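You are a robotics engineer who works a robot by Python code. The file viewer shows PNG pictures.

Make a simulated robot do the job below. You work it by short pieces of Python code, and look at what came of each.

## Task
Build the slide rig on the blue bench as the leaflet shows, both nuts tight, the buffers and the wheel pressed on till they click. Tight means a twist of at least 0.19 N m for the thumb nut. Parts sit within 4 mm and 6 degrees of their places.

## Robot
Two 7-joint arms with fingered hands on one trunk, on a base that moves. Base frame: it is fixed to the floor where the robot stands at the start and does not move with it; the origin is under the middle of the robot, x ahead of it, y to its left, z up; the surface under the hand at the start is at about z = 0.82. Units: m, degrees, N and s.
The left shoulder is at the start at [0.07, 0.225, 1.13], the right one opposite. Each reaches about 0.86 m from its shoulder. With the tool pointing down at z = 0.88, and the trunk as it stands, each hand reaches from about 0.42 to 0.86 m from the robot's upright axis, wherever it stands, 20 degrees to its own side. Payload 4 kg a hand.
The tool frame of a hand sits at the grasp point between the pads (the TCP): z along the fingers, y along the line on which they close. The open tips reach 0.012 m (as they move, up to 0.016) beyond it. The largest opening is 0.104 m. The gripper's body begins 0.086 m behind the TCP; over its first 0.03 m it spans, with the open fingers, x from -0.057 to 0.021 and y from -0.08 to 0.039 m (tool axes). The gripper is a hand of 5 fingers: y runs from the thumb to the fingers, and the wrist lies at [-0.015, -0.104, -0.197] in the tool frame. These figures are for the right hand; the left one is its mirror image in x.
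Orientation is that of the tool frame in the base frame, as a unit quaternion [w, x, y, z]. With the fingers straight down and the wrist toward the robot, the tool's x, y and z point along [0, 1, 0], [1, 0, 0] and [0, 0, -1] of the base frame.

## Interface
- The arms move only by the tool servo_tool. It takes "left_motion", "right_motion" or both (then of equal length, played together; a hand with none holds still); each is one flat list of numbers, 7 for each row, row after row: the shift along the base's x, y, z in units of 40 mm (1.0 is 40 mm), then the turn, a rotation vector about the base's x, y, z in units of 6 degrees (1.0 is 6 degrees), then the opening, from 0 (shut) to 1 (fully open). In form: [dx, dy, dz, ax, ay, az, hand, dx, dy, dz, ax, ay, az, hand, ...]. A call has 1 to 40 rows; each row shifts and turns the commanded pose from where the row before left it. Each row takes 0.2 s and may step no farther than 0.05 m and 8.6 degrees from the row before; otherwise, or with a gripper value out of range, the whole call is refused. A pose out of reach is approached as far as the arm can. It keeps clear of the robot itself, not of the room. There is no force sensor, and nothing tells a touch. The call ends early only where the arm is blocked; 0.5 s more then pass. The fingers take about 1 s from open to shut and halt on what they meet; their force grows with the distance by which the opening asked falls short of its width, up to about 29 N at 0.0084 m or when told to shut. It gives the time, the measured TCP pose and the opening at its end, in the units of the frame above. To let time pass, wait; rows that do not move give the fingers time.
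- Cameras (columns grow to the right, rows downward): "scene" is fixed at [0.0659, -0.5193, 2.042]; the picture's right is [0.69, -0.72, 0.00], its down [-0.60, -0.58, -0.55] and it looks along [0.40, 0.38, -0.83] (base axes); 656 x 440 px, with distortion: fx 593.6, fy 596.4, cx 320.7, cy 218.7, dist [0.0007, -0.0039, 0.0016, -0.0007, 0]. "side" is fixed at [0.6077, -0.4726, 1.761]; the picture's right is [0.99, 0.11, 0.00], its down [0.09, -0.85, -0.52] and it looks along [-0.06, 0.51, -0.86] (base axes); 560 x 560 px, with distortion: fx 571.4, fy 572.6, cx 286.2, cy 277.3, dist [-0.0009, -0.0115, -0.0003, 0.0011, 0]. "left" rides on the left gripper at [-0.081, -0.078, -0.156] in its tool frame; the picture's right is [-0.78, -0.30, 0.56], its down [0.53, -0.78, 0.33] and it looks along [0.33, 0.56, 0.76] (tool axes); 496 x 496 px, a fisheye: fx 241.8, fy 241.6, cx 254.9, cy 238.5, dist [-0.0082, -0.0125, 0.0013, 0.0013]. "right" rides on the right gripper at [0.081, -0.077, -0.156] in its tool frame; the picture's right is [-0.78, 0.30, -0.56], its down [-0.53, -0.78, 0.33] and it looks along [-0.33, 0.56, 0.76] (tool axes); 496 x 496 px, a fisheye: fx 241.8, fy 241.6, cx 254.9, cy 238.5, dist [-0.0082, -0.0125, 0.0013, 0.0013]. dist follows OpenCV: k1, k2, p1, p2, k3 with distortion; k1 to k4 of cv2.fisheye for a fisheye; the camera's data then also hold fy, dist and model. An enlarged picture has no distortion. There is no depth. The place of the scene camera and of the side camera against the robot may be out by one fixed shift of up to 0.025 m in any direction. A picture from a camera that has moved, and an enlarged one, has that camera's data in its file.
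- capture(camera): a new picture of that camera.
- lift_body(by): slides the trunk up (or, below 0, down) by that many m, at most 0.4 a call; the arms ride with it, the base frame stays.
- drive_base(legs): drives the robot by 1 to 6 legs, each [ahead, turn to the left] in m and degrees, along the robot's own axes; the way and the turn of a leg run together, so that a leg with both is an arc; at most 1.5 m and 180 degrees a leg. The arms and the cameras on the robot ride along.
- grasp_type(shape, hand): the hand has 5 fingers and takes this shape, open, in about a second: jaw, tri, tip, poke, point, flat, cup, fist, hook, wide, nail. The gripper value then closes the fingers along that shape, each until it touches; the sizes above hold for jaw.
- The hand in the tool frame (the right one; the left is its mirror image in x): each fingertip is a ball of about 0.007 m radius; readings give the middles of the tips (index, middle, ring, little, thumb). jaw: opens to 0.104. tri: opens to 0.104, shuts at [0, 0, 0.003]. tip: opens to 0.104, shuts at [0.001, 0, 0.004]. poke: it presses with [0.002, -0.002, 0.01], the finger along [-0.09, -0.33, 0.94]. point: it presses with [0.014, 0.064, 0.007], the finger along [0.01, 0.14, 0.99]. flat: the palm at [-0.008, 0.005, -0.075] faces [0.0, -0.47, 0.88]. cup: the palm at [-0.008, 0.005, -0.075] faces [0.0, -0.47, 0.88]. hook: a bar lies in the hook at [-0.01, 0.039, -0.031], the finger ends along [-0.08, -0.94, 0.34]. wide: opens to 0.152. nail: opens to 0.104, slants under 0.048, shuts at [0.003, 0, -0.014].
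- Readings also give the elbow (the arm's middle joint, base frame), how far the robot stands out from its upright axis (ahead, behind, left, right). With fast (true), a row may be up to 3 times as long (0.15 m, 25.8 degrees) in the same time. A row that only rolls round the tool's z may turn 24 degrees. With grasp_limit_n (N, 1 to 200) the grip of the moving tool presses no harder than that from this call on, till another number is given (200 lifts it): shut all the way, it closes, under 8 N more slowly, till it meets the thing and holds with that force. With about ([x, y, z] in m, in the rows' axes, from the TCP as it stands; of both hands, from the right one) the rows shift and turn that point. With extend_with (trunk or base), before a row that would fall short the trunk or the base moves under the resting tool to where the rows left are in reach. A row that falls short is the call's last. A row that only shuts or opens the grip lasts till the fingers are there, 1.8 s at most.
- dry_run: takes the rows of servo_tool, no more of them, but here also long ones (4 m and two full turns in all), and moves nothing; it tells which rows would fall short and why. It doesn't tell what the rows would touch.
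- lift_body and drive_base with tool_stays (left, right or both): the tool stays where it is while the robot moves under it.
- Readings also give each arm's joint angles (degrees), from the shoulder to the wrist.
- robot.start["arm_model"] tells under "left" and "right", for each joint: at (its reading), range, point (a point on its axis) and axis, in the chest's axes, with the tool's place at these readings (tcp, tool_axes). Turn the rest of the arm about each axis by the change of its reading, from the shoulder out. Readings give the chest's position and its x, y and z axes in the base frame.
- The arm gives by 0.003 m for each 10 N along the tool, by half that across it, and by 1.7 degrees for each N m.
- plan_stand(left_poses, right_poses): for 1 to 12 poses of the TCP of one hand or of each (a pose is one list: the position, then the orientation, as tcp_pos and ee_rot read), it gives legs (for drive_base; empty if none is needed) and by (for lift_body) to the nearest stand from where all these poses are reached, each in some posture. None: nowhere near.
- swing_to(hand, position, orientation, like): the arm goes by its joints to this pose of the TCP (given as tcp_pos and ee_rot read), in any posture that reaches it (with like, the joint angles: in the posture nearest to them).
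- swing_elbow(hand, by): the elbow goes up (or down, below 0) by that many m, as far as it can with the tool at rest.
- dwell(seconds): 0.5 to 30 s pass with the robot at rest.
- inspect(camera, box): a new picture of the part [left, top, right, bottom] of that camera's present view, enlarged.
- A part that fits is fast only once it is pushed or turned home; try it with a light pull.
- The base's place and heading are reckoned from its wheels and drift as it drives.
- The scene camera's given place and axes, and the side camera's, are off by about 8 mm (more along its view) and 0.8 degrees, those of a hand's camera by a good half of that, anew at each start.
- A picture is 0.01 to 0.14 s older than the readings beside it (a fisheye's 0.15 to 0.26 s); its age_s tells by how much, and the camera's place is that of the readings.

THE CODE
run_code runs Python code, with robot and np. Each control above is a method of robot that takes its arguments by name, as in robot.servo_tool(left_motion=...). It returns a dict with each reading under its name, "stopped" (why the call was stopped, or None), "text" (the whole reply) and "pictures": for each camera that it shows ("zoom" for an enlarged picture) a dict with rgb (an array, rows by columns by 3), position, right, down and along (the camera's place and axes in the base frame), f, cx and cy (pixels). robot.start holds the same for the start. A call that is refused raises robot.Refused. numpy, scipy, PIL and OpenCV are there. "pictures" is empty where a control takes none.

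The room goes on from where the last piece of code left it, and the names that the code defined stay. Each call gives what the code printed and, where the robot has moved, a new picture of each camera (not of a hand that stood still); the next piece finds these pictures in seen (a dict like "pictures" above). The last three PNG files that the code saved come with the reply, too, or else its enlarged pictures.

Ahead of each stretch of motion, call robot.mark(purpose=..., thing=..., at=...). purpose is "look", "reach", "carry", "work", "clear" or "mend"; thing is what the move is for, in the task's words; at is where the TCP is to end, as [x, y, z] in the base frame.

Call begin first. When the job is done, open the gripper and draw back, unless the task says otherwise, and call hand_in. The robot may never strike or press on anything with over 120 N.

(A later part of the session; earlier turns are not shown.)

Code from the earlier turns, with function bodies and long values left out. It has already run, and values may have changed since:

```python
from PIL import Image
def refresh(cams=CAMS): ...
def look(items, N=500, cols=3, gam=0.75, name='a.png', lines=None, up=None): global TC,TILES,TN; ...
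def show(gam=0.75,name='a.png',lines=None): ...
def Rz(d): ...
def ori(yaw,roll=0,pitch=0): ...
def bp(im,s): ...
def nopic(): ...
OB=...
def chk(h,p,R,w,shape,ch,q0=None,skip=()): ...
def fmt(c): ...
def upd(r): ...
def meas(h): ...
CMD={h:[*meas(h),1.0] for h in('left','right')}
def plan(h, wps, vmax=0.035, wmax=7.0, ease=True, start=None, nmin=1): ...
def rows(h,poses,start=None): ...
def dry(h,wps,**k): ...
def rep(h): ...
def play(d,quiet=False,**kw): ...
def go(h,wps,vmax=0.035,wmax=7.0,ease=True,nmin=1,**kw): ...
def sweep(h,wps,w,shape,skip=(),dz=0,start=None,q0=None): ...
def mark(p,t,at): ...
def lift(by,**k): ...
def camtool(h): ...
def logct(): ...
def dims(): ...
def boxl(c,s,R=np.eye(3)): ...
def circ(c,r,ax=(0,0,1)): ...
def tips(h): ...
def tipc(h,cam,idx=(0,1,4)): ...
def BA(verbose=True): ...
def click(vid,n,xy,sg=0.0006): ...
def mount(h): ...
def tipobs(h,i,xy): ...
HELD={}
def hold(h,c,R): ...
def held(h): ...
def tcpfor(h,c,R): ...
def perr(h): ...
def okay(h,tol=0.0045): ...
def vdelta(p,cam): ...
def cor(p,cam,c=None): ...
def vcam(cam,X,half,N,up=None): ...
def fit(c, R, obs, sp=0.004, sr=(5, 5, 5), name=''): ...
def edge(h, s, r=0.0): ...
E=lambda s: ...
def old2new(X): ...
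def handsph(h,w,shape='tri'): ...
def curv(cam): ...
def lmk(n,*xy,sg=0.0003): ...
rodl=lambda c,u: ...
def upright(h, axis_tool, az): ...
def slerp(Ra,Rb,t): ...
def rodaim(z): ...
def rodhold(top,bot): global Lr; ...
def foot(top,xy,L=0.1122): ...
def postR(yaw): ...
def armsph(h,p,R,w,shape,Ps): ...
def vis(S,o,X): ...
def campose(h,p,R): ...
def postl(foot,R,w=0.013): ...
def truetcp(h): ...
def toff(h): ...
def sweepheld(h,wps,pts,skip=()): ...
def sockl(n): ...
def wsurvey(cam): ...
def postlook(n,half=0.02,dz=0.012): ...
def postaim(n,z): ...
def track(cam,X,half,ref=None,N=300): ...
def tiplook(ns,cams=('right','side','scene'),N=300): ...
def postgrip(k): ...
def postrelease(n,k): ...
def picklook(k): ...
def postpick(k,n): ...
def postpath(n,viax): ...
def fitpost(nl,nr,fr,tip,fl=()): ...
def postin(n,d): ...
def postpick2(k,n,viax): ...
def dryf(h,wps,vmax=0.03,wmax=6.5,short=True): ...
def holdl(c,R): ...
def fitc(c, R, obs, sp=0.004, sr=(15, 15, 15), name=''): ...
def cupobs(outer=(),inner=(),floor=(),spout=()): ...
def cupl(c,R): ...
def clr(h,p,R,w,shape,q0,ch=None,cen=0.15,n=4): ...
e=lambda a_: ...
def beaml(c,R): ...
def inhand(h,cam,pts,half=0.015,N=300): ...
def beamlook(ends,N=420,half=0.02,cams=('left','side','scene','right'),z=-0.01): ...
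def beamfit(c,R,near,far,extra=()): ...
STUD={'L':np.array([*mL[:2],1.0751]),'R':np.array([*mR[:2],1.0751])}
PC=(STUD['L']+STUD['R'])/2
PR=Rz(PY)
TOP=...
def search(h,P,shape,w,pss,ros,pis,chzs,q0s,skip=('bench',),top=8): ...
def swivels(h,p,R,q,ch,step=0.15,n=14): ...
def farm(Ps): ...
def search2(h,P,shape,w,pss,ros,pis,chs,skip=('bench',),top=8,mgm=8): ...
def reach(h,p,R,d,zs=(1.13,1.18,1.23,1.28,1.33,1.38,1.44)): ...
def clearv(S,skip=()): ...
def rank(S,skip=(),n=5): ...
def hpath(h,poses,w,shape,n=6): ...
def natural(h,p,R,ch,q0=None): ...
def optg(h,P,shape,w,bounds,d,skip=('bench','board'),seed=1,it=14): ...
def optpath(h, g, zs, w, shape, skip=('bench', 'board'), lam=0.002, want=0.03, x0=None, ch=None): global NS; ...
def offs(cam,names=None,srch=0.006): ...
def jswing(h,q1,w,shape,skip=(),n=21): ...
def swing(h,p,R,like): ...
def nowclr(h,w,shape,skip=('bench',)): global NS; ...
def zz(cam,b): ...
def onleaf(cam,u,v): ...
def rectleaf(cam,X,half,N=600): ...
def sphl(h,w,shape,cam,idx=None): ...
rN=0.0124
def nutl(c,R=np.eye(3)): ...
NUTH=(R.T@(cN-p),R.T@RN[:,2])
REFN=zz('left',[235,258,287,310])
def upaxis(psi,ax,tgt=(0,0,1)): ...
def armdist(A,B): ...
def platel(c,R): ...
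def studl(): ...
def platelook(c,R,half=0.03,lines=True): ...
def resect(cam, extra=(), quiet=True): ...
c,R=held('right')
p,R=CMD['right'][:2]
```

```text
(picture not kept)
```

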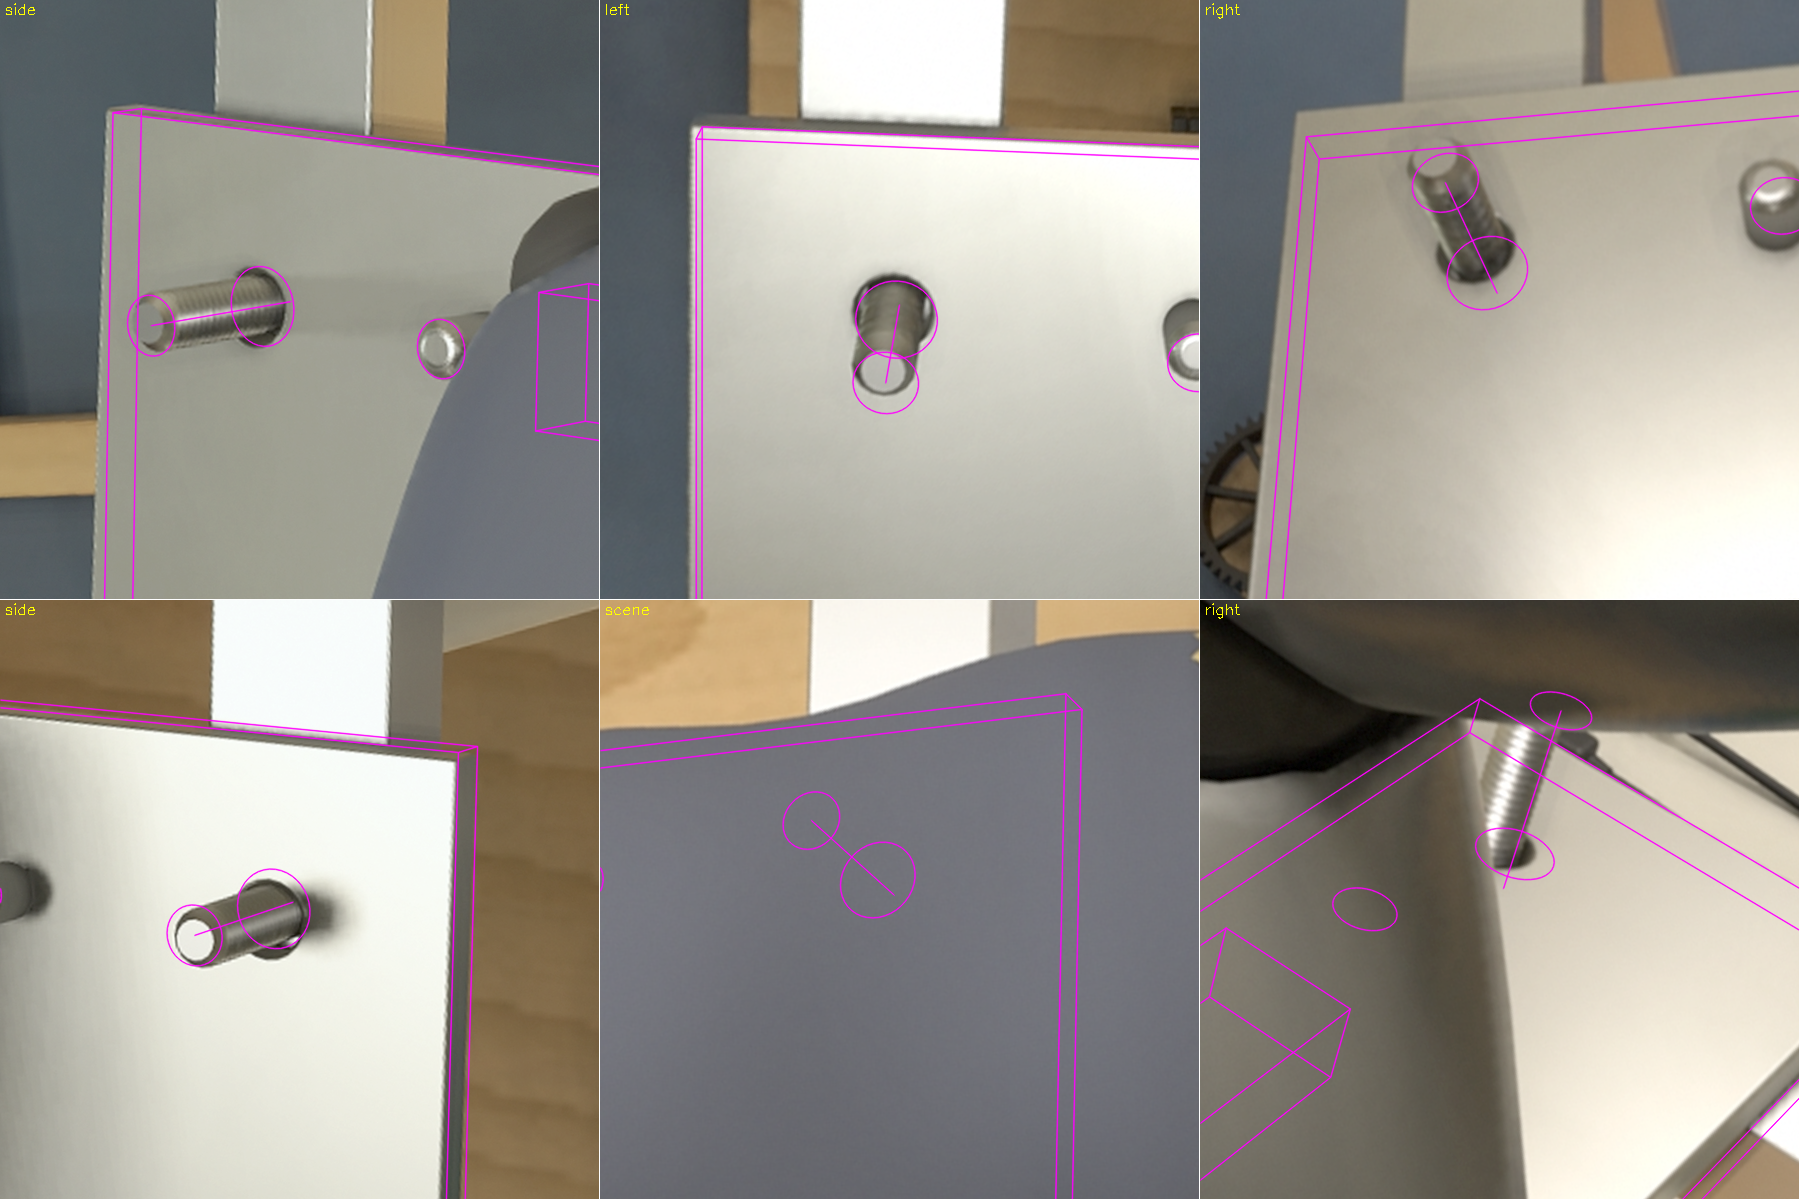

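```python
mark('clear','plate',[0.60,-0.27,1.06])
go('right',[(None,None,0.66)],quiet=True)
OB.pop('plate');OB.update(TOP)
for k,v in TOP.items(): print(k,v[0].round(3),v[1].round(3))
OB.pop('nutL');OB.pop('nutR')
p=CMD['right'][0]
wr=[(p+[0,0,0.04],None,0.66),(np.array([0.53,-0.10,1.12]),ori(22),0.55),(np.array([0.61,-0.23,1.09]),ori(60,0,-5),0.45),(np.array([0.64,-0.26,1.03]),ori(72,0,-8),0.42)]
sweep('right',wr,0.068,'tri',skip=('top','rail'))
if dryf('right',wr): go('right',wr,vmax=0.03)
refresh();nopic();nopic()
im=zz('left',[235,258,287,310]);Image.fromarray(np.hstack([REFN,im])).save('b.png')
look([('side',STUD['L'],0.03),('left',STUD['L'],0.03),('right',STUD['L'],0.03),('side',STUD['R'],0.03),('scene',STUD['R'],0.03),('right',STUD['R'],0.03)],N=500,lines=studl()+platel(PC,PR))
```

```text
top [ 0.467 -0.004  1.056] [0.132 0.027 0.002]
rail [ 0.477 -0.005  1.062] [0.088 0.007 0.004]
nutL [0.48  0.108 1.066] [0.012 0.012 0.009]
nutR [ 0.474 -0.117  1.066] [0.012 0.012 0.009]
sweep right clear (0.0356, 'studR', 12, 4) margin 10 err 0.0 q [ 46.  55. -64.  81. 112. -51. -71.]
16 every row is in reach
t=401.5 right tcp [ 0.6414 -0.2604  1.0313] err mm [ 1.4 -0.4  1.3] rot [ 0.   0.1 -0.1] w 0.0439 q [ 50  56 -71  80 116 -48 -72] chest z 1.4343
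at 401 s; pictures: scene, right, side, n.png, b.png, a.png
```

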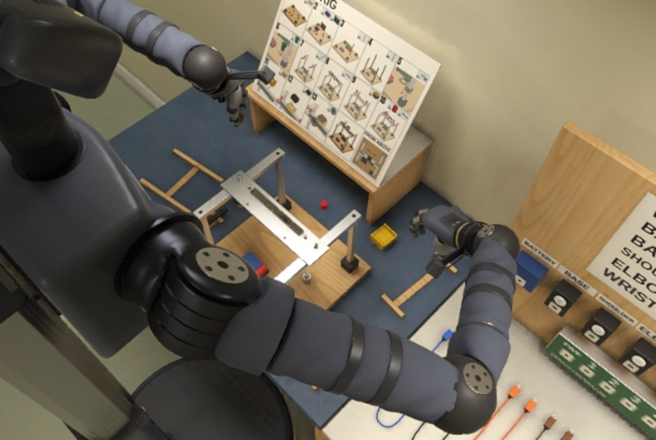

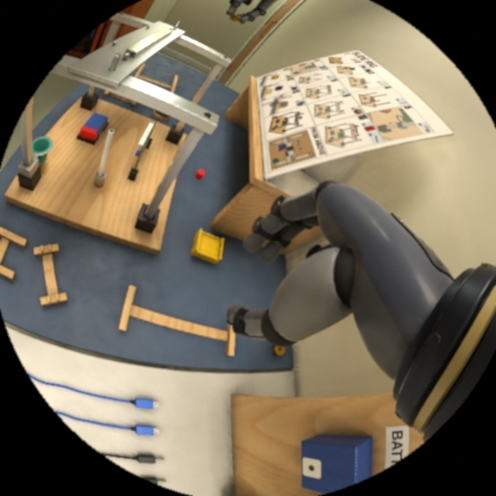

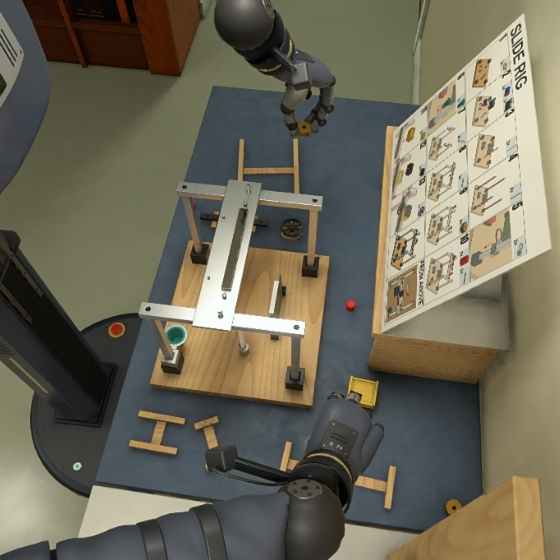

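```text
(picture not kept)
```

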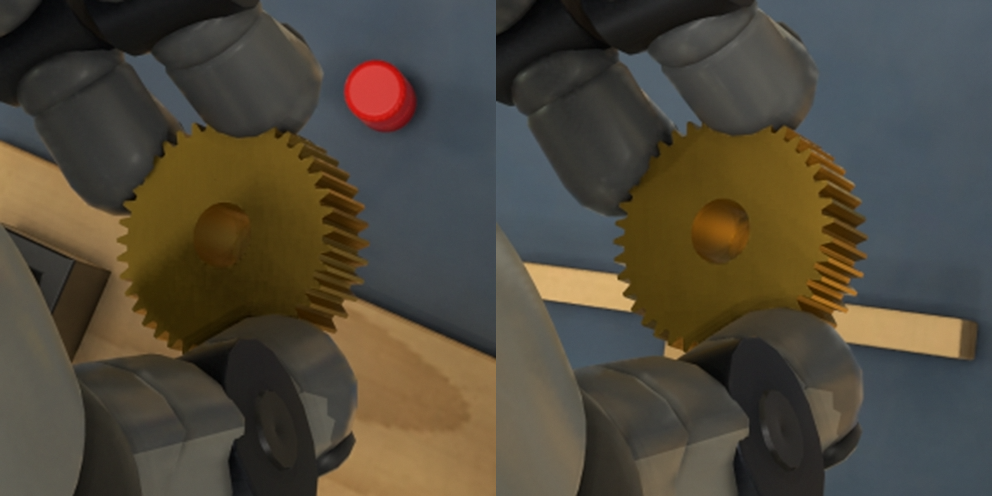

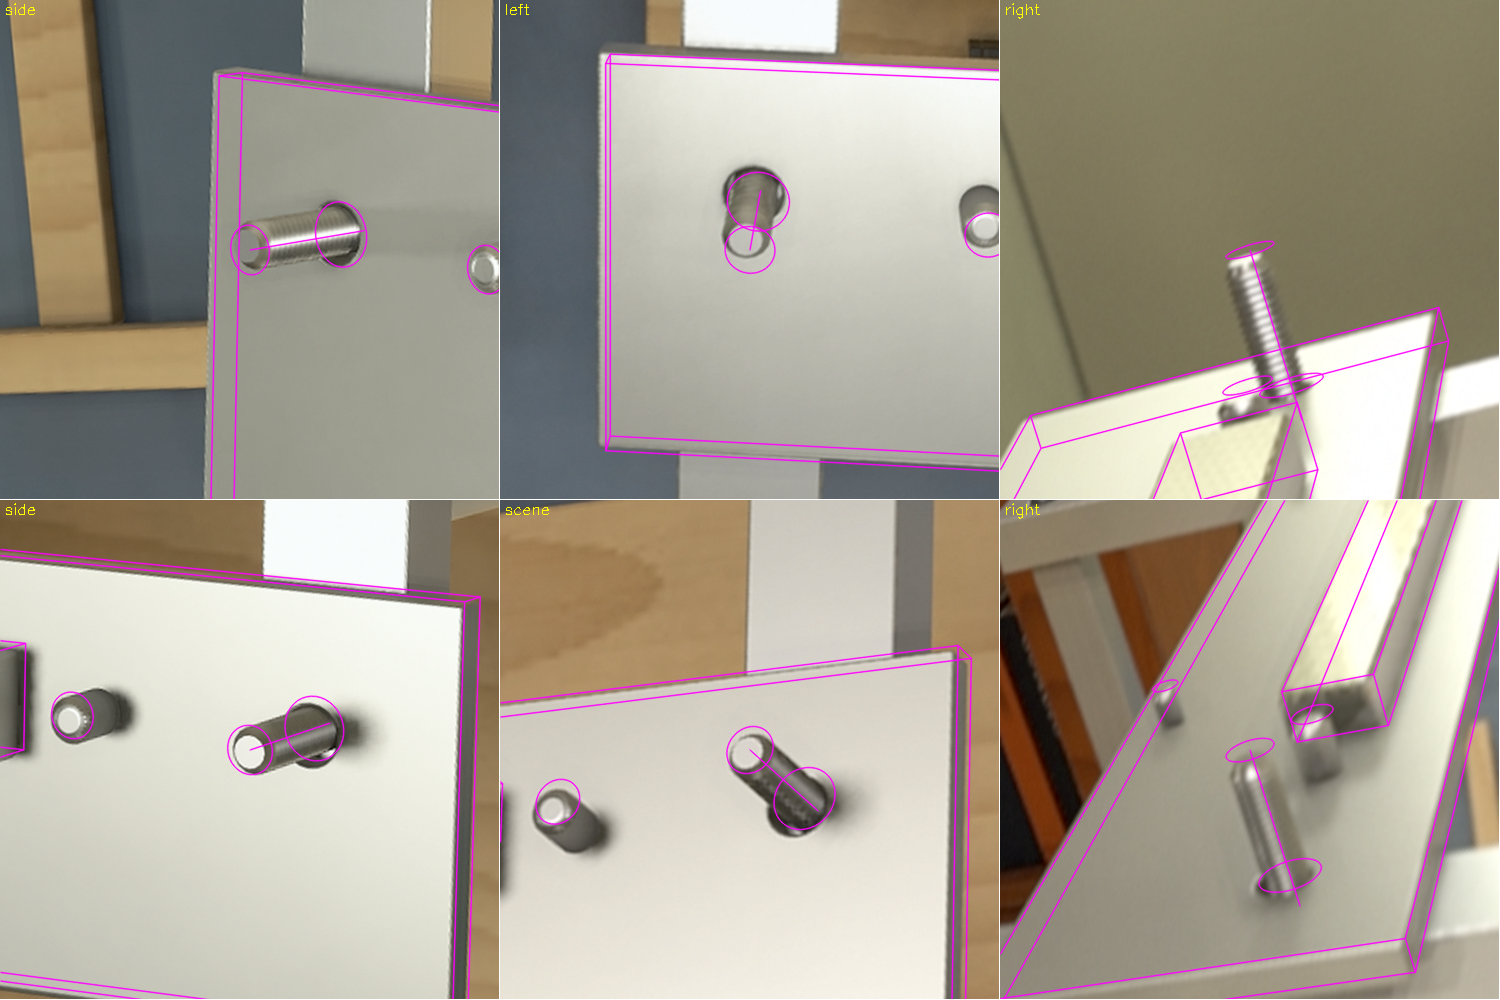

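```python
def axR(ax):
    ax=np.array(ax)/np.linalg.norm(ax);x=np.cross([0,1,0],ax);x/=np.linalg.norm(x);return np.array([x,np.cross(ax,x),ax]).T
HELD['left']=(np.array(NUTH[0]),axR(NUTH[1]))
def nutpose(h,top,psi):
    R=upaxis(psi,HELD[h][1][:,2]);return np.array(top)-R@HELD[h][0],R
mark('carry','thumb nut',STUD['L']+[0,0,0.01])
p,R=nutpose('left',STUD['L']+[0,0,0.0143+0.005],40)
wl=[(p+[0.015,0.015,0.014],R,None),(p,R,None)]
if dryf('left',wl): go('left',wl,vmax=0.022)
refresh();resect('left');resect('right');nopic();nopic();c,Rn=held('left')
look([(k,STUD['L']+[0,0,0.008],0.028) for k in('side','left','right','scene')],N=600,cols=2,lines=studl()+nutl(c,Rn))
```

```text
6 every row is in reach
t=403.2 left tcp [0.4784 0.1098 1.0977] err mm [-1.6  2.   1.2] rot [ 0.1 -0.2  0. ] w 0.0155 q [  73   30 -103  131   45 -108  143] chest z 1.4354
left resect n 8 d [-1.96 -0.05 -1.27 -0.04  0.06 -0.05] rms 0.03
right resect n 17 d [ 0.89  2.79 -0.83  0.05  0.12 -0.07] rms 0.04
at 403 s; pictures: scene, left, side, n.png, a.png
```

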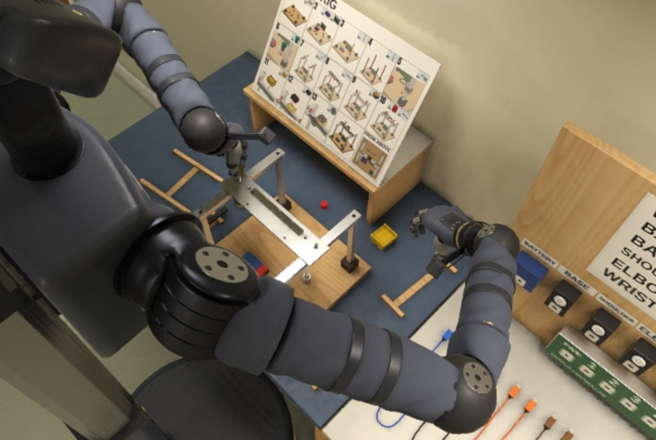

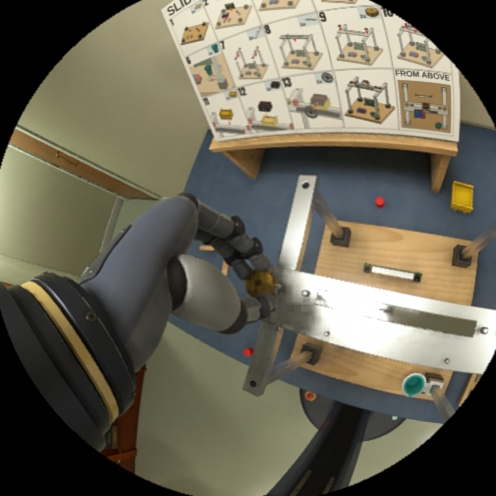

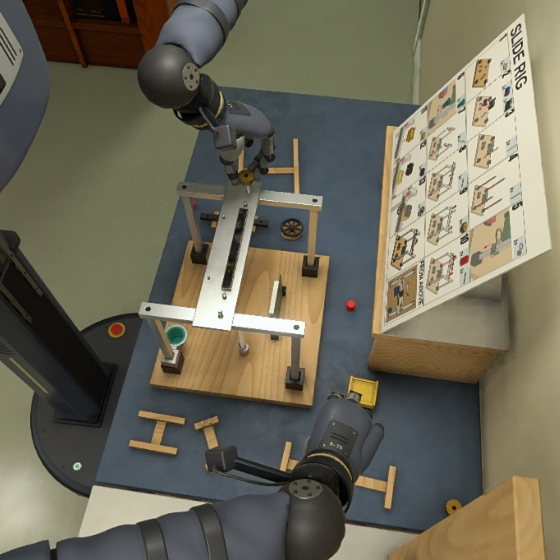

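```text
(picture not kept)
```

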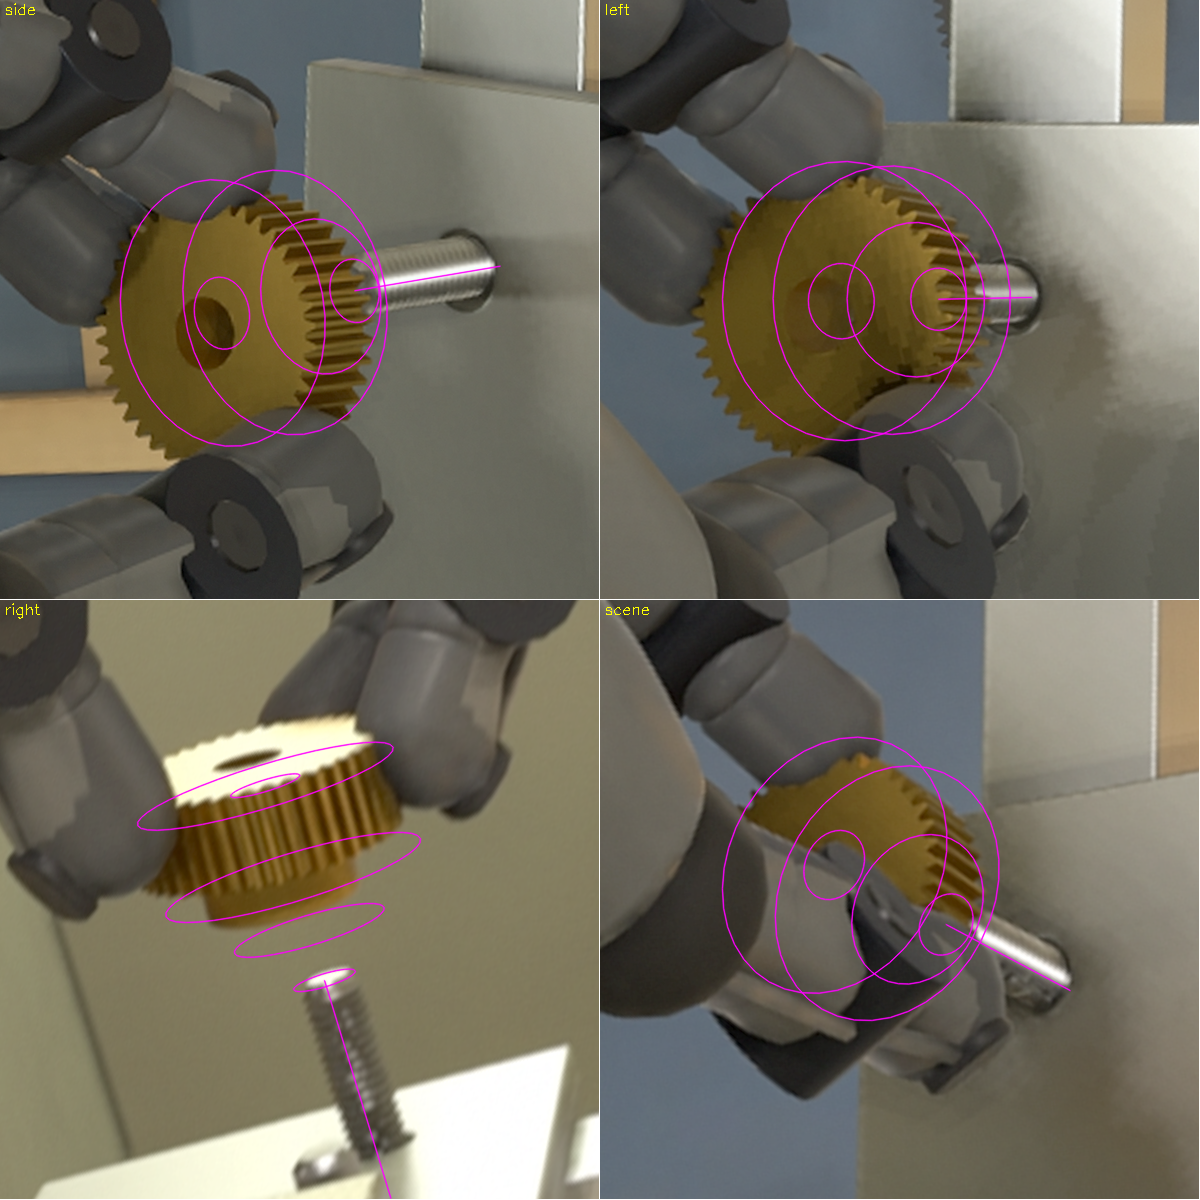

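```python
Z=(0,0,0);K=(0,0,-0.009);Bo=(0,0,-0.0143)
ob=[((205,333),Z),((816,316),Z),((247,760),Z),((97,322),'c',Z,rN),((308,330),'c',Z,rN),((240,210),'c',Z,rN),((165,459),'c',Z,rN),((374,350),'c',K,rN),((283,194),'c',K,rN),((358,277),'c',K,rN),
((694,315),'c',Z,rN),((935,315),'c',Z,rN),((858,180),'c',Z,rN),((790,457),'c',Z,rN),((989,315),'c',K,rN),((915,190),'c',K,rN),
((270,787),'c',Z,rN),((240,729),'c',Z,rN),((285,882),'c',K,rN),((402,822),Z,Bo,rN),((141,888),Z,Bo,rN),((209,922),Z,Bo,0.0073),((204,898),Z,Bo,0.0073),((356,880),Z,Bo,0.0073),((352,858),Z,Bo,0.0073),((285,919),'c',Bo,0.0073),((862,753),'c',Z,rN),((985,885),'c',K,rN)]
c2,R2=fitc(c,Rn,ob,sp=0.004);show(lines=studl()+nutl(c2,R2));print(R2[:,2],(c2+R2@Bo-STUD['L'])*1000)
```

```text
fit [0.4781 0.1081 1.097 ] shift [-1.4  0.6  2.6] rot [3.3 1.  0. ] sd [0.1 0.2 0.1] [ 0.7  0.9 15. ] res [ 0.2  0.5  0.3 -0.1 -0.4 -0.2 -0.5 -0.1 -0.1 -0.4  0.1  0.1  0.5  1.   0.1  0.2  0.3 -1.3  0.1  0.3 -0.1  0.2  0.2  0.4  0.1  0.3  0.  -0.1 -0.3 -0.2 -0.
 -0.5 -0.4  0.7]
[ 0.0173 -0.058   0.9982] [-1.6855  1.3925  7.5966]
at 403 s; pictures: a.png
```

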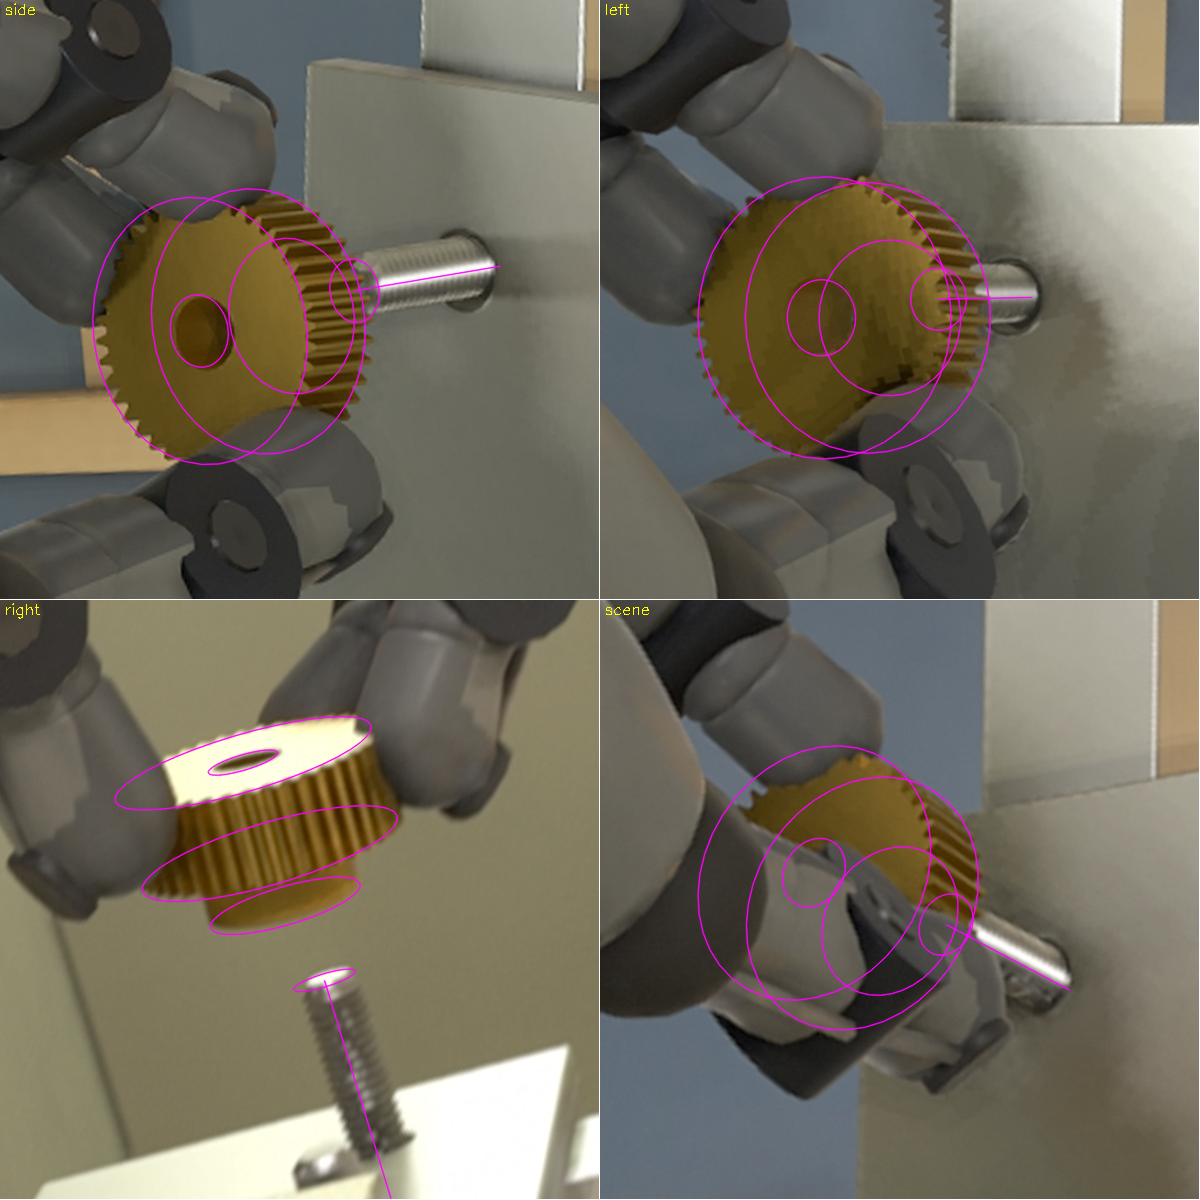

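```python
hold('left',c2,R2)
p,R=nutpose('left',STUD['L']+[0,0,0.0143+0.0012],40)
go('left',[(p,R,None)],vmax=0.003,wmax=1.5,nmin=3)
refresh();resect('left');nopic();nopic();c,Rn=held('left')
look([(k,STUD['L']+[0,0,0.005],0.028) for k in('side','left','right','scene')],N=600,cols=2,lines=studl()+nutl(c,Rn))
```

```text
t=404.4 left tcp [0.4809 0.1103 1.0914] err mm [-0.6  3.1  1.2] rot [ 0.3  0.1 -0.2] w 0.0163 q [  72   32 -104  132   42 -105  143] chest z 1.4354
left resect n 8 d [ 0.07  1.15 -0.91 -0.08  0.04  0.14] rms 0.03
at 404 s; pictures: scene, left, side, n.png, a.png
```

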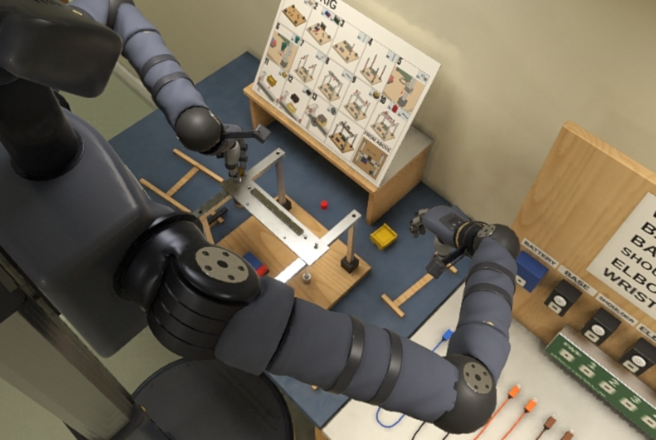

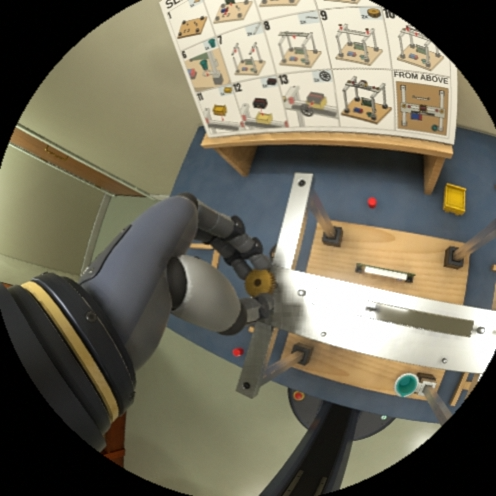

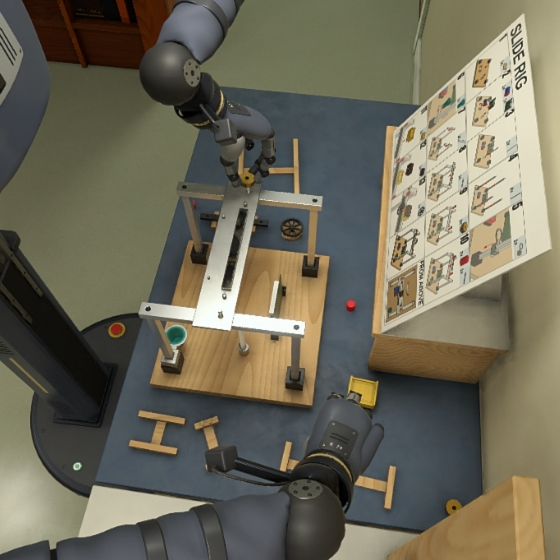

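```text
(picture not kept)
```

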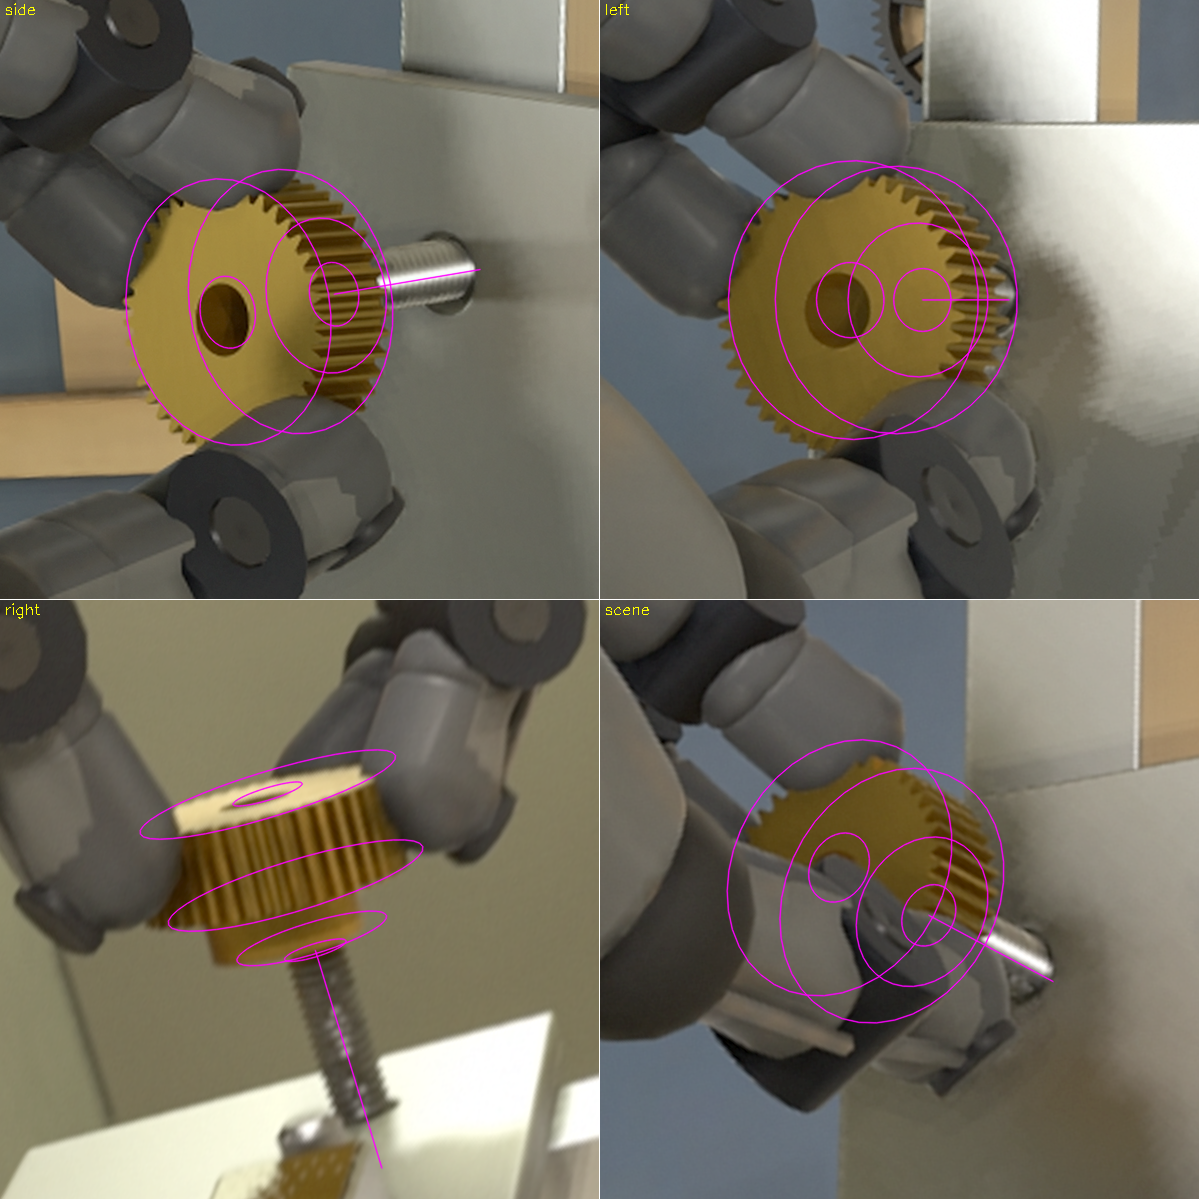

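```python
resect('right');nopic();nopic()
look([(k,STUD['L']+[0,0,0.005],0.022) for k in('side','left','right','scene')],N=700,cols=2)
```

```text
right resect n 17 d [ 0.77  2.15 -0.91  0.04  0.13 -0.09] rms 0.03
at 404 s; pictures: n.png, a.png
```

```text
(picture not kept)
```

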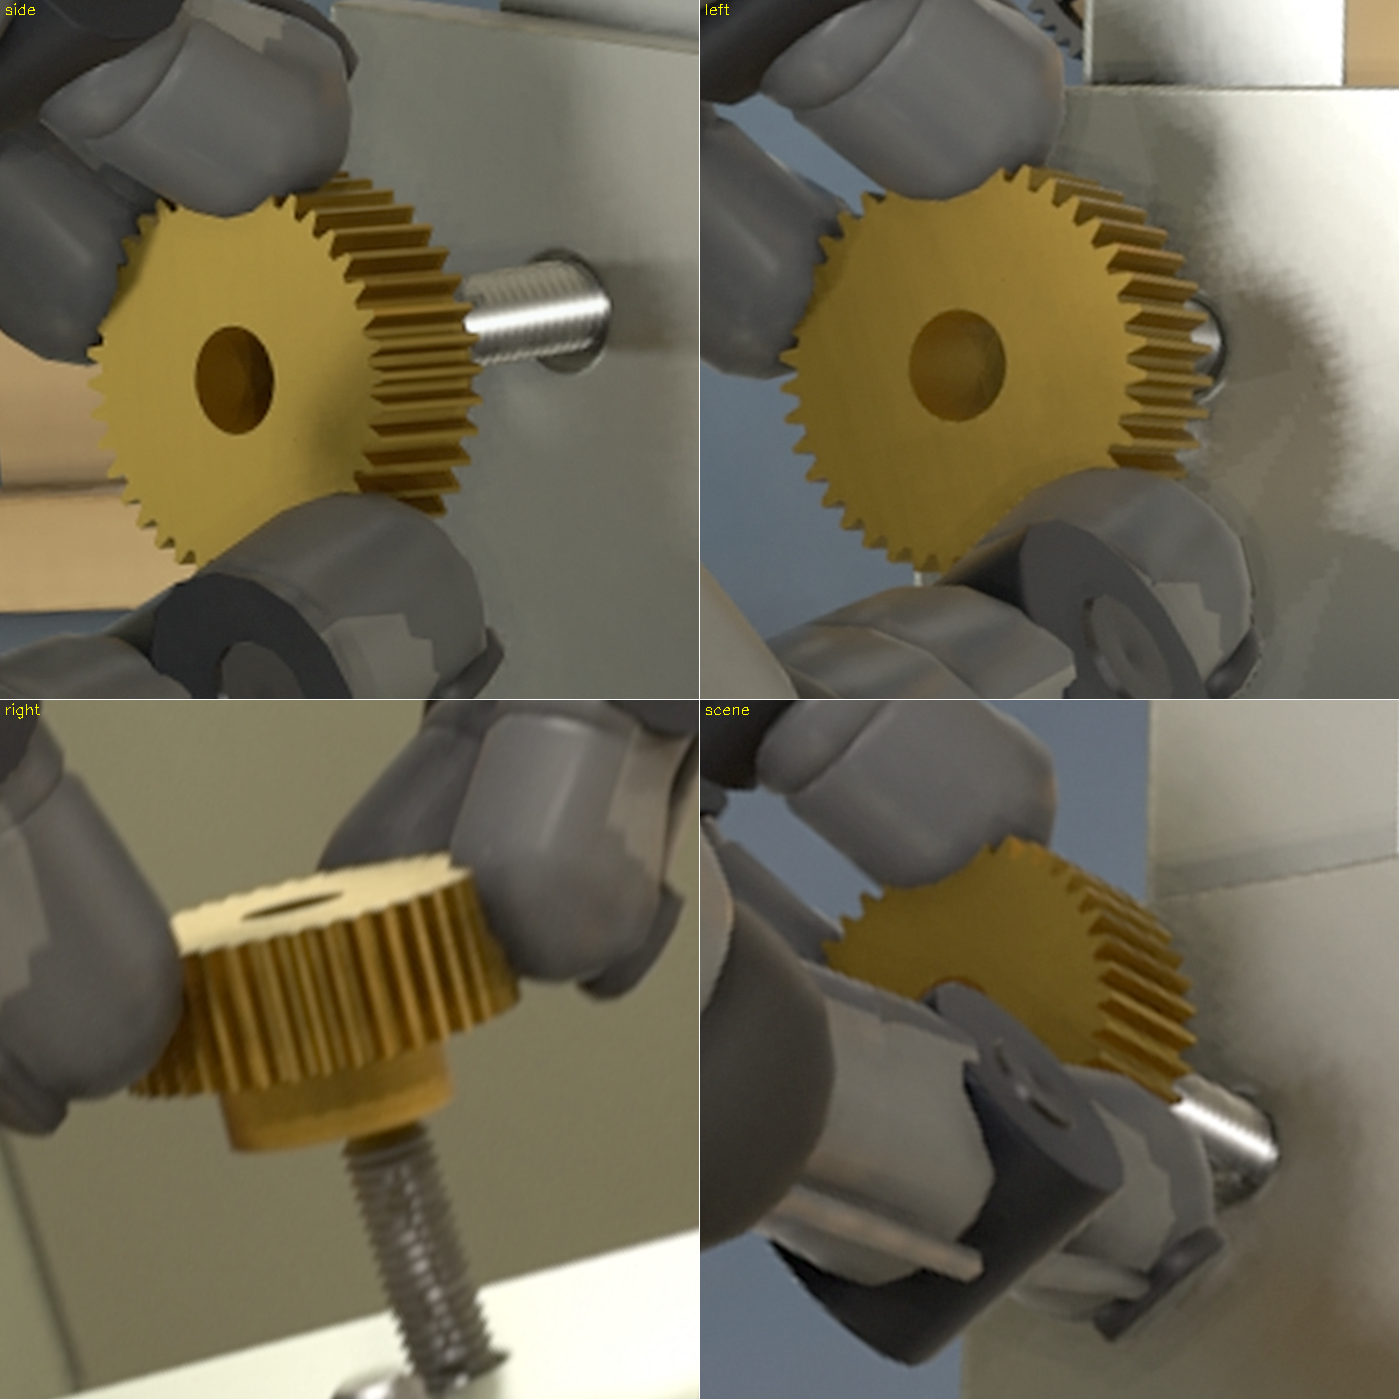

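```python
ob=[((234,380),Z),((957,365),Z),((293,905),Z),((88,354),'c',Z,rN),((381,373),'c',Z,rN),((293,195),'c',Z,rN),((190,563),'c',Z,rN),((478,370),'c',K,rN),((345,173),'c',K,rN),((457,490),'c',K,rN),
((780,357),'c',Z,rN),((1140,383),'c',Z,rN),((1007,171),'c',Z,rN),((932,572),'c',Z,rN),((1211,380),'c',K,rN),((1108,188),'c',K,rN),
((310,928),'c',Z,rN),((285,881),'c',Z,rN),((345,1065),'c',K,rN),((520,995),Z,Bo,rN),((128,1090),Z,Bo,rN),((232,1148),Z,Bo,0.0073),((221,1095),Z,Bo,0.0073),((452,1098),Z,Bo,0.0073),((441,1045),Z,Bo,0.0073),((1015,838),'c',Z,rN),((1195,1012),'c',K,rN),((825,942),'c',Z,rN),((1110,985),'c',Z,rN)]
c2,R2=fitc(c,Rn,ob,sp=0.004);show(lines=studl()+nutl(c2,R2));print(R2[:,2],(c2+R2@Bo-STUD['L'])*1000,(c2-STUD['L'])*1000);toff('left')
```

```text
fit [0.4786 0.109  1.0897] shift [-0.9  1.4 -0.9] rot [-2.9  3.6 -0. ] sd [0.1 0.2 0.2] [ 0.8  0.9 15. ] res [ 0.1  0.   0.  -0.  -0.2 -0.1  0.   0.   0.   0.1  0.1  0.3 -0.1  0.   0.3  0.3  0.4 -0.2 -0.4  0.2  0.1  0.2  0.  -0.  -0.2  0.2  0.4 -0.1 -0.2 -0.3 -0.2
  0.1  0.2  0.1  0.1]
[0.0627 0.0497 0.9968] [-1.8348  0.7235  0.3921] [-0.9375  1.4345 14.6462]
left true-cmd [-2.3  2.9  1. ] read-cmd [-0.6  3.1  1.2]
at 404 s; pictures: a.png
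```

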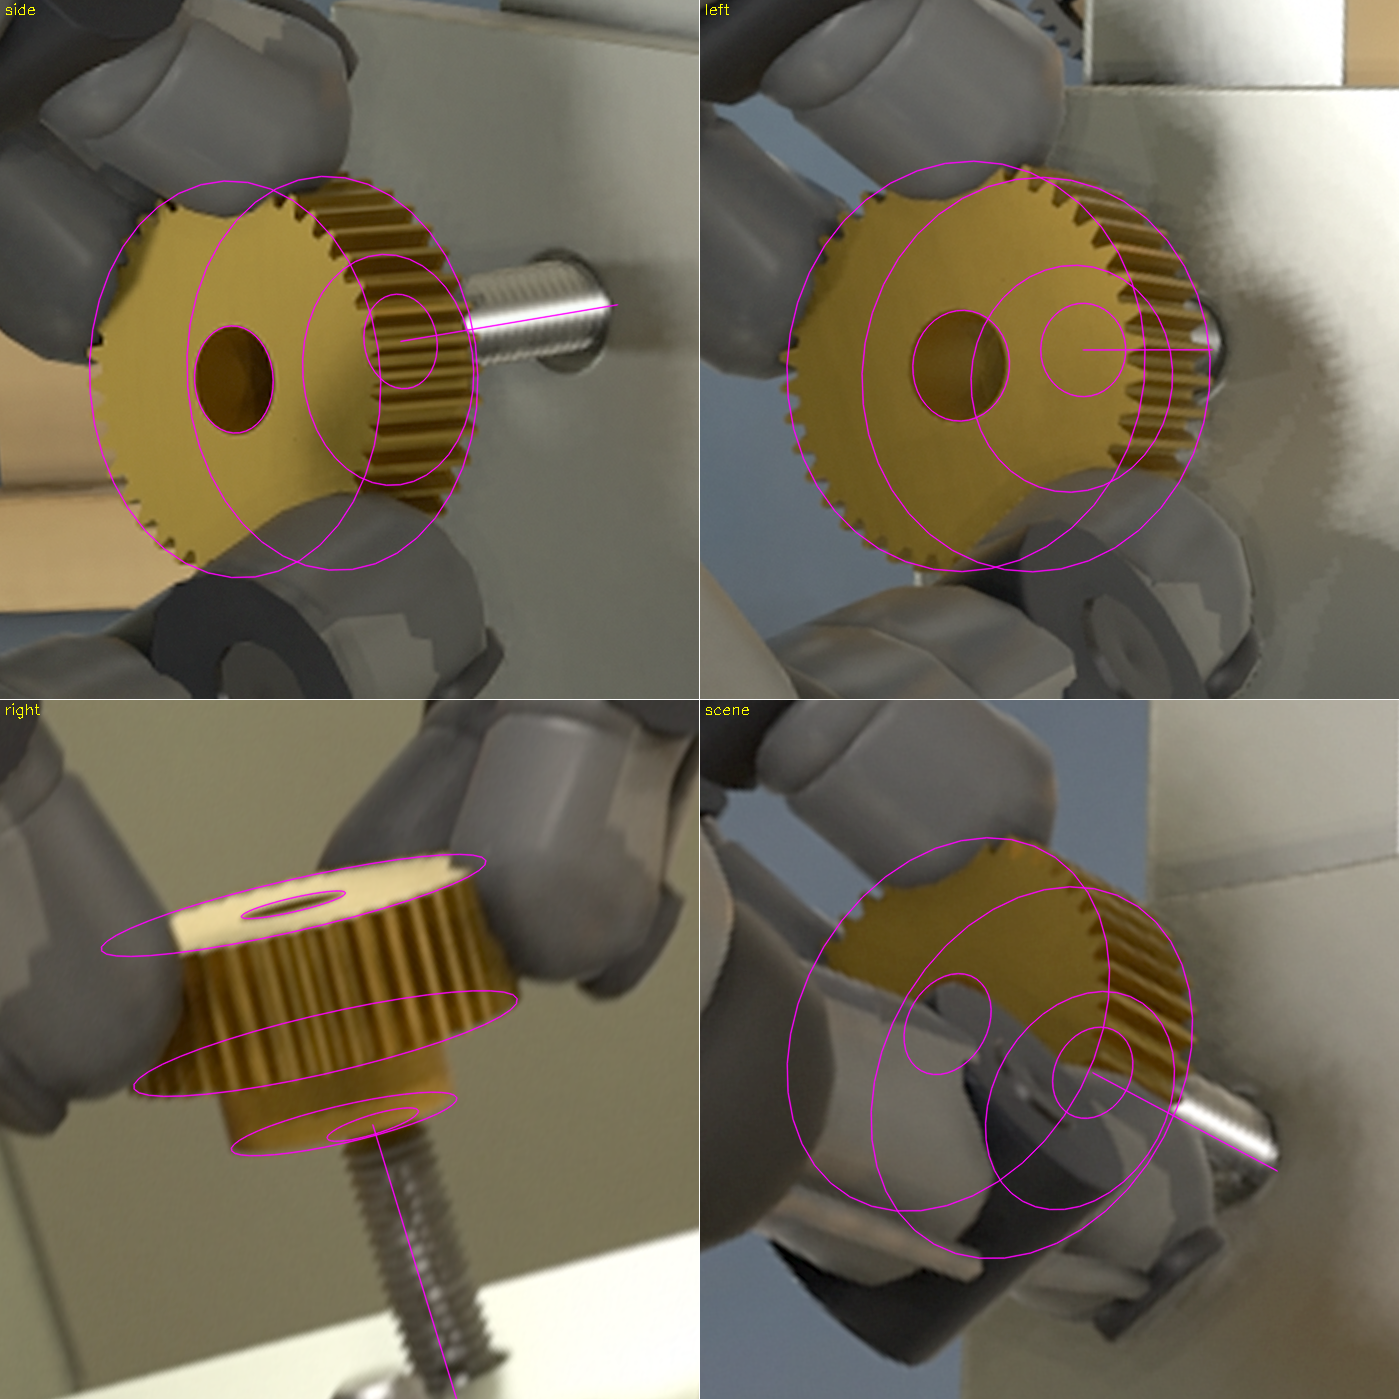

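```python
hold('left',c2,R2);print(HELD['left'][0],HELD['left'][1][:,2])
p,R=nutpose('left',STUD['L']+[0,0,0.0143+0.001],40)
go('left',[(p,R,None)],vmax=0.002,wmax=1.2,nmin=3)
def nutlook(k='L',h='left',dz=0.005,lines=True,cams=('side','left','right','scene')):
    refresh();resect('left');resect('right');nopic();nopic();c,Rn=held(h)
    look([(q,STUD[k]+[0,0,dz],0.022) for q in cams],N=700,cols=2,lines=(studl()+nutl(c,Rn)) if lines else None);return c,Rn
c,Rn=nutlook()
```

```text
[ 0.0032 -0.001   0.0004] [-0.082  -0.0572 -0.995 ]
t=405.9 left tcp [0.4806 0.1072 1.091 ] err mm [-1.8  1.4  0. ] rot [-0.  -0.1  0.2] w 0.0163 q [  71   30 -106  132   39 -109  146] chest z 1.4364
left resect n 10 d [-0.77  0.69 -1.3  -0.4  -0.02  0.34] rms 0.06
right resect n 17 d [-0.51  0.45 -1.53 -0.05  0.02 -0.02] rms 0.03
at 406 s; pictures: scene, left, side, n.png, a.png
```

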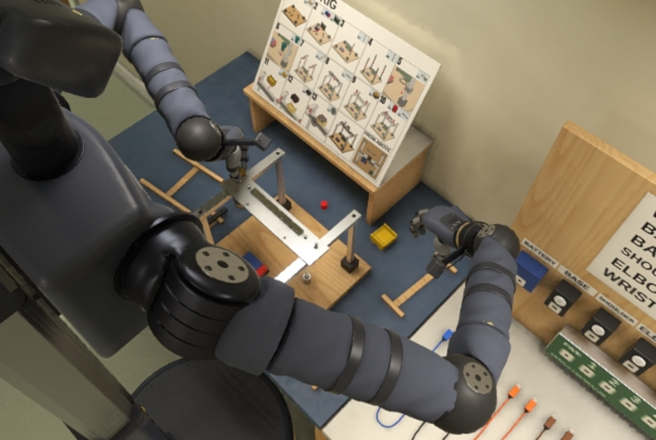

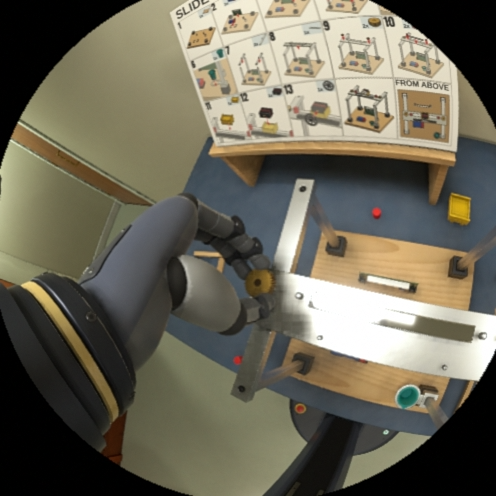

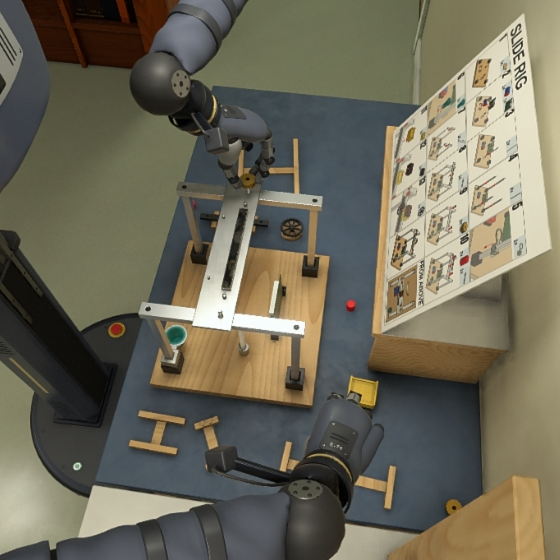

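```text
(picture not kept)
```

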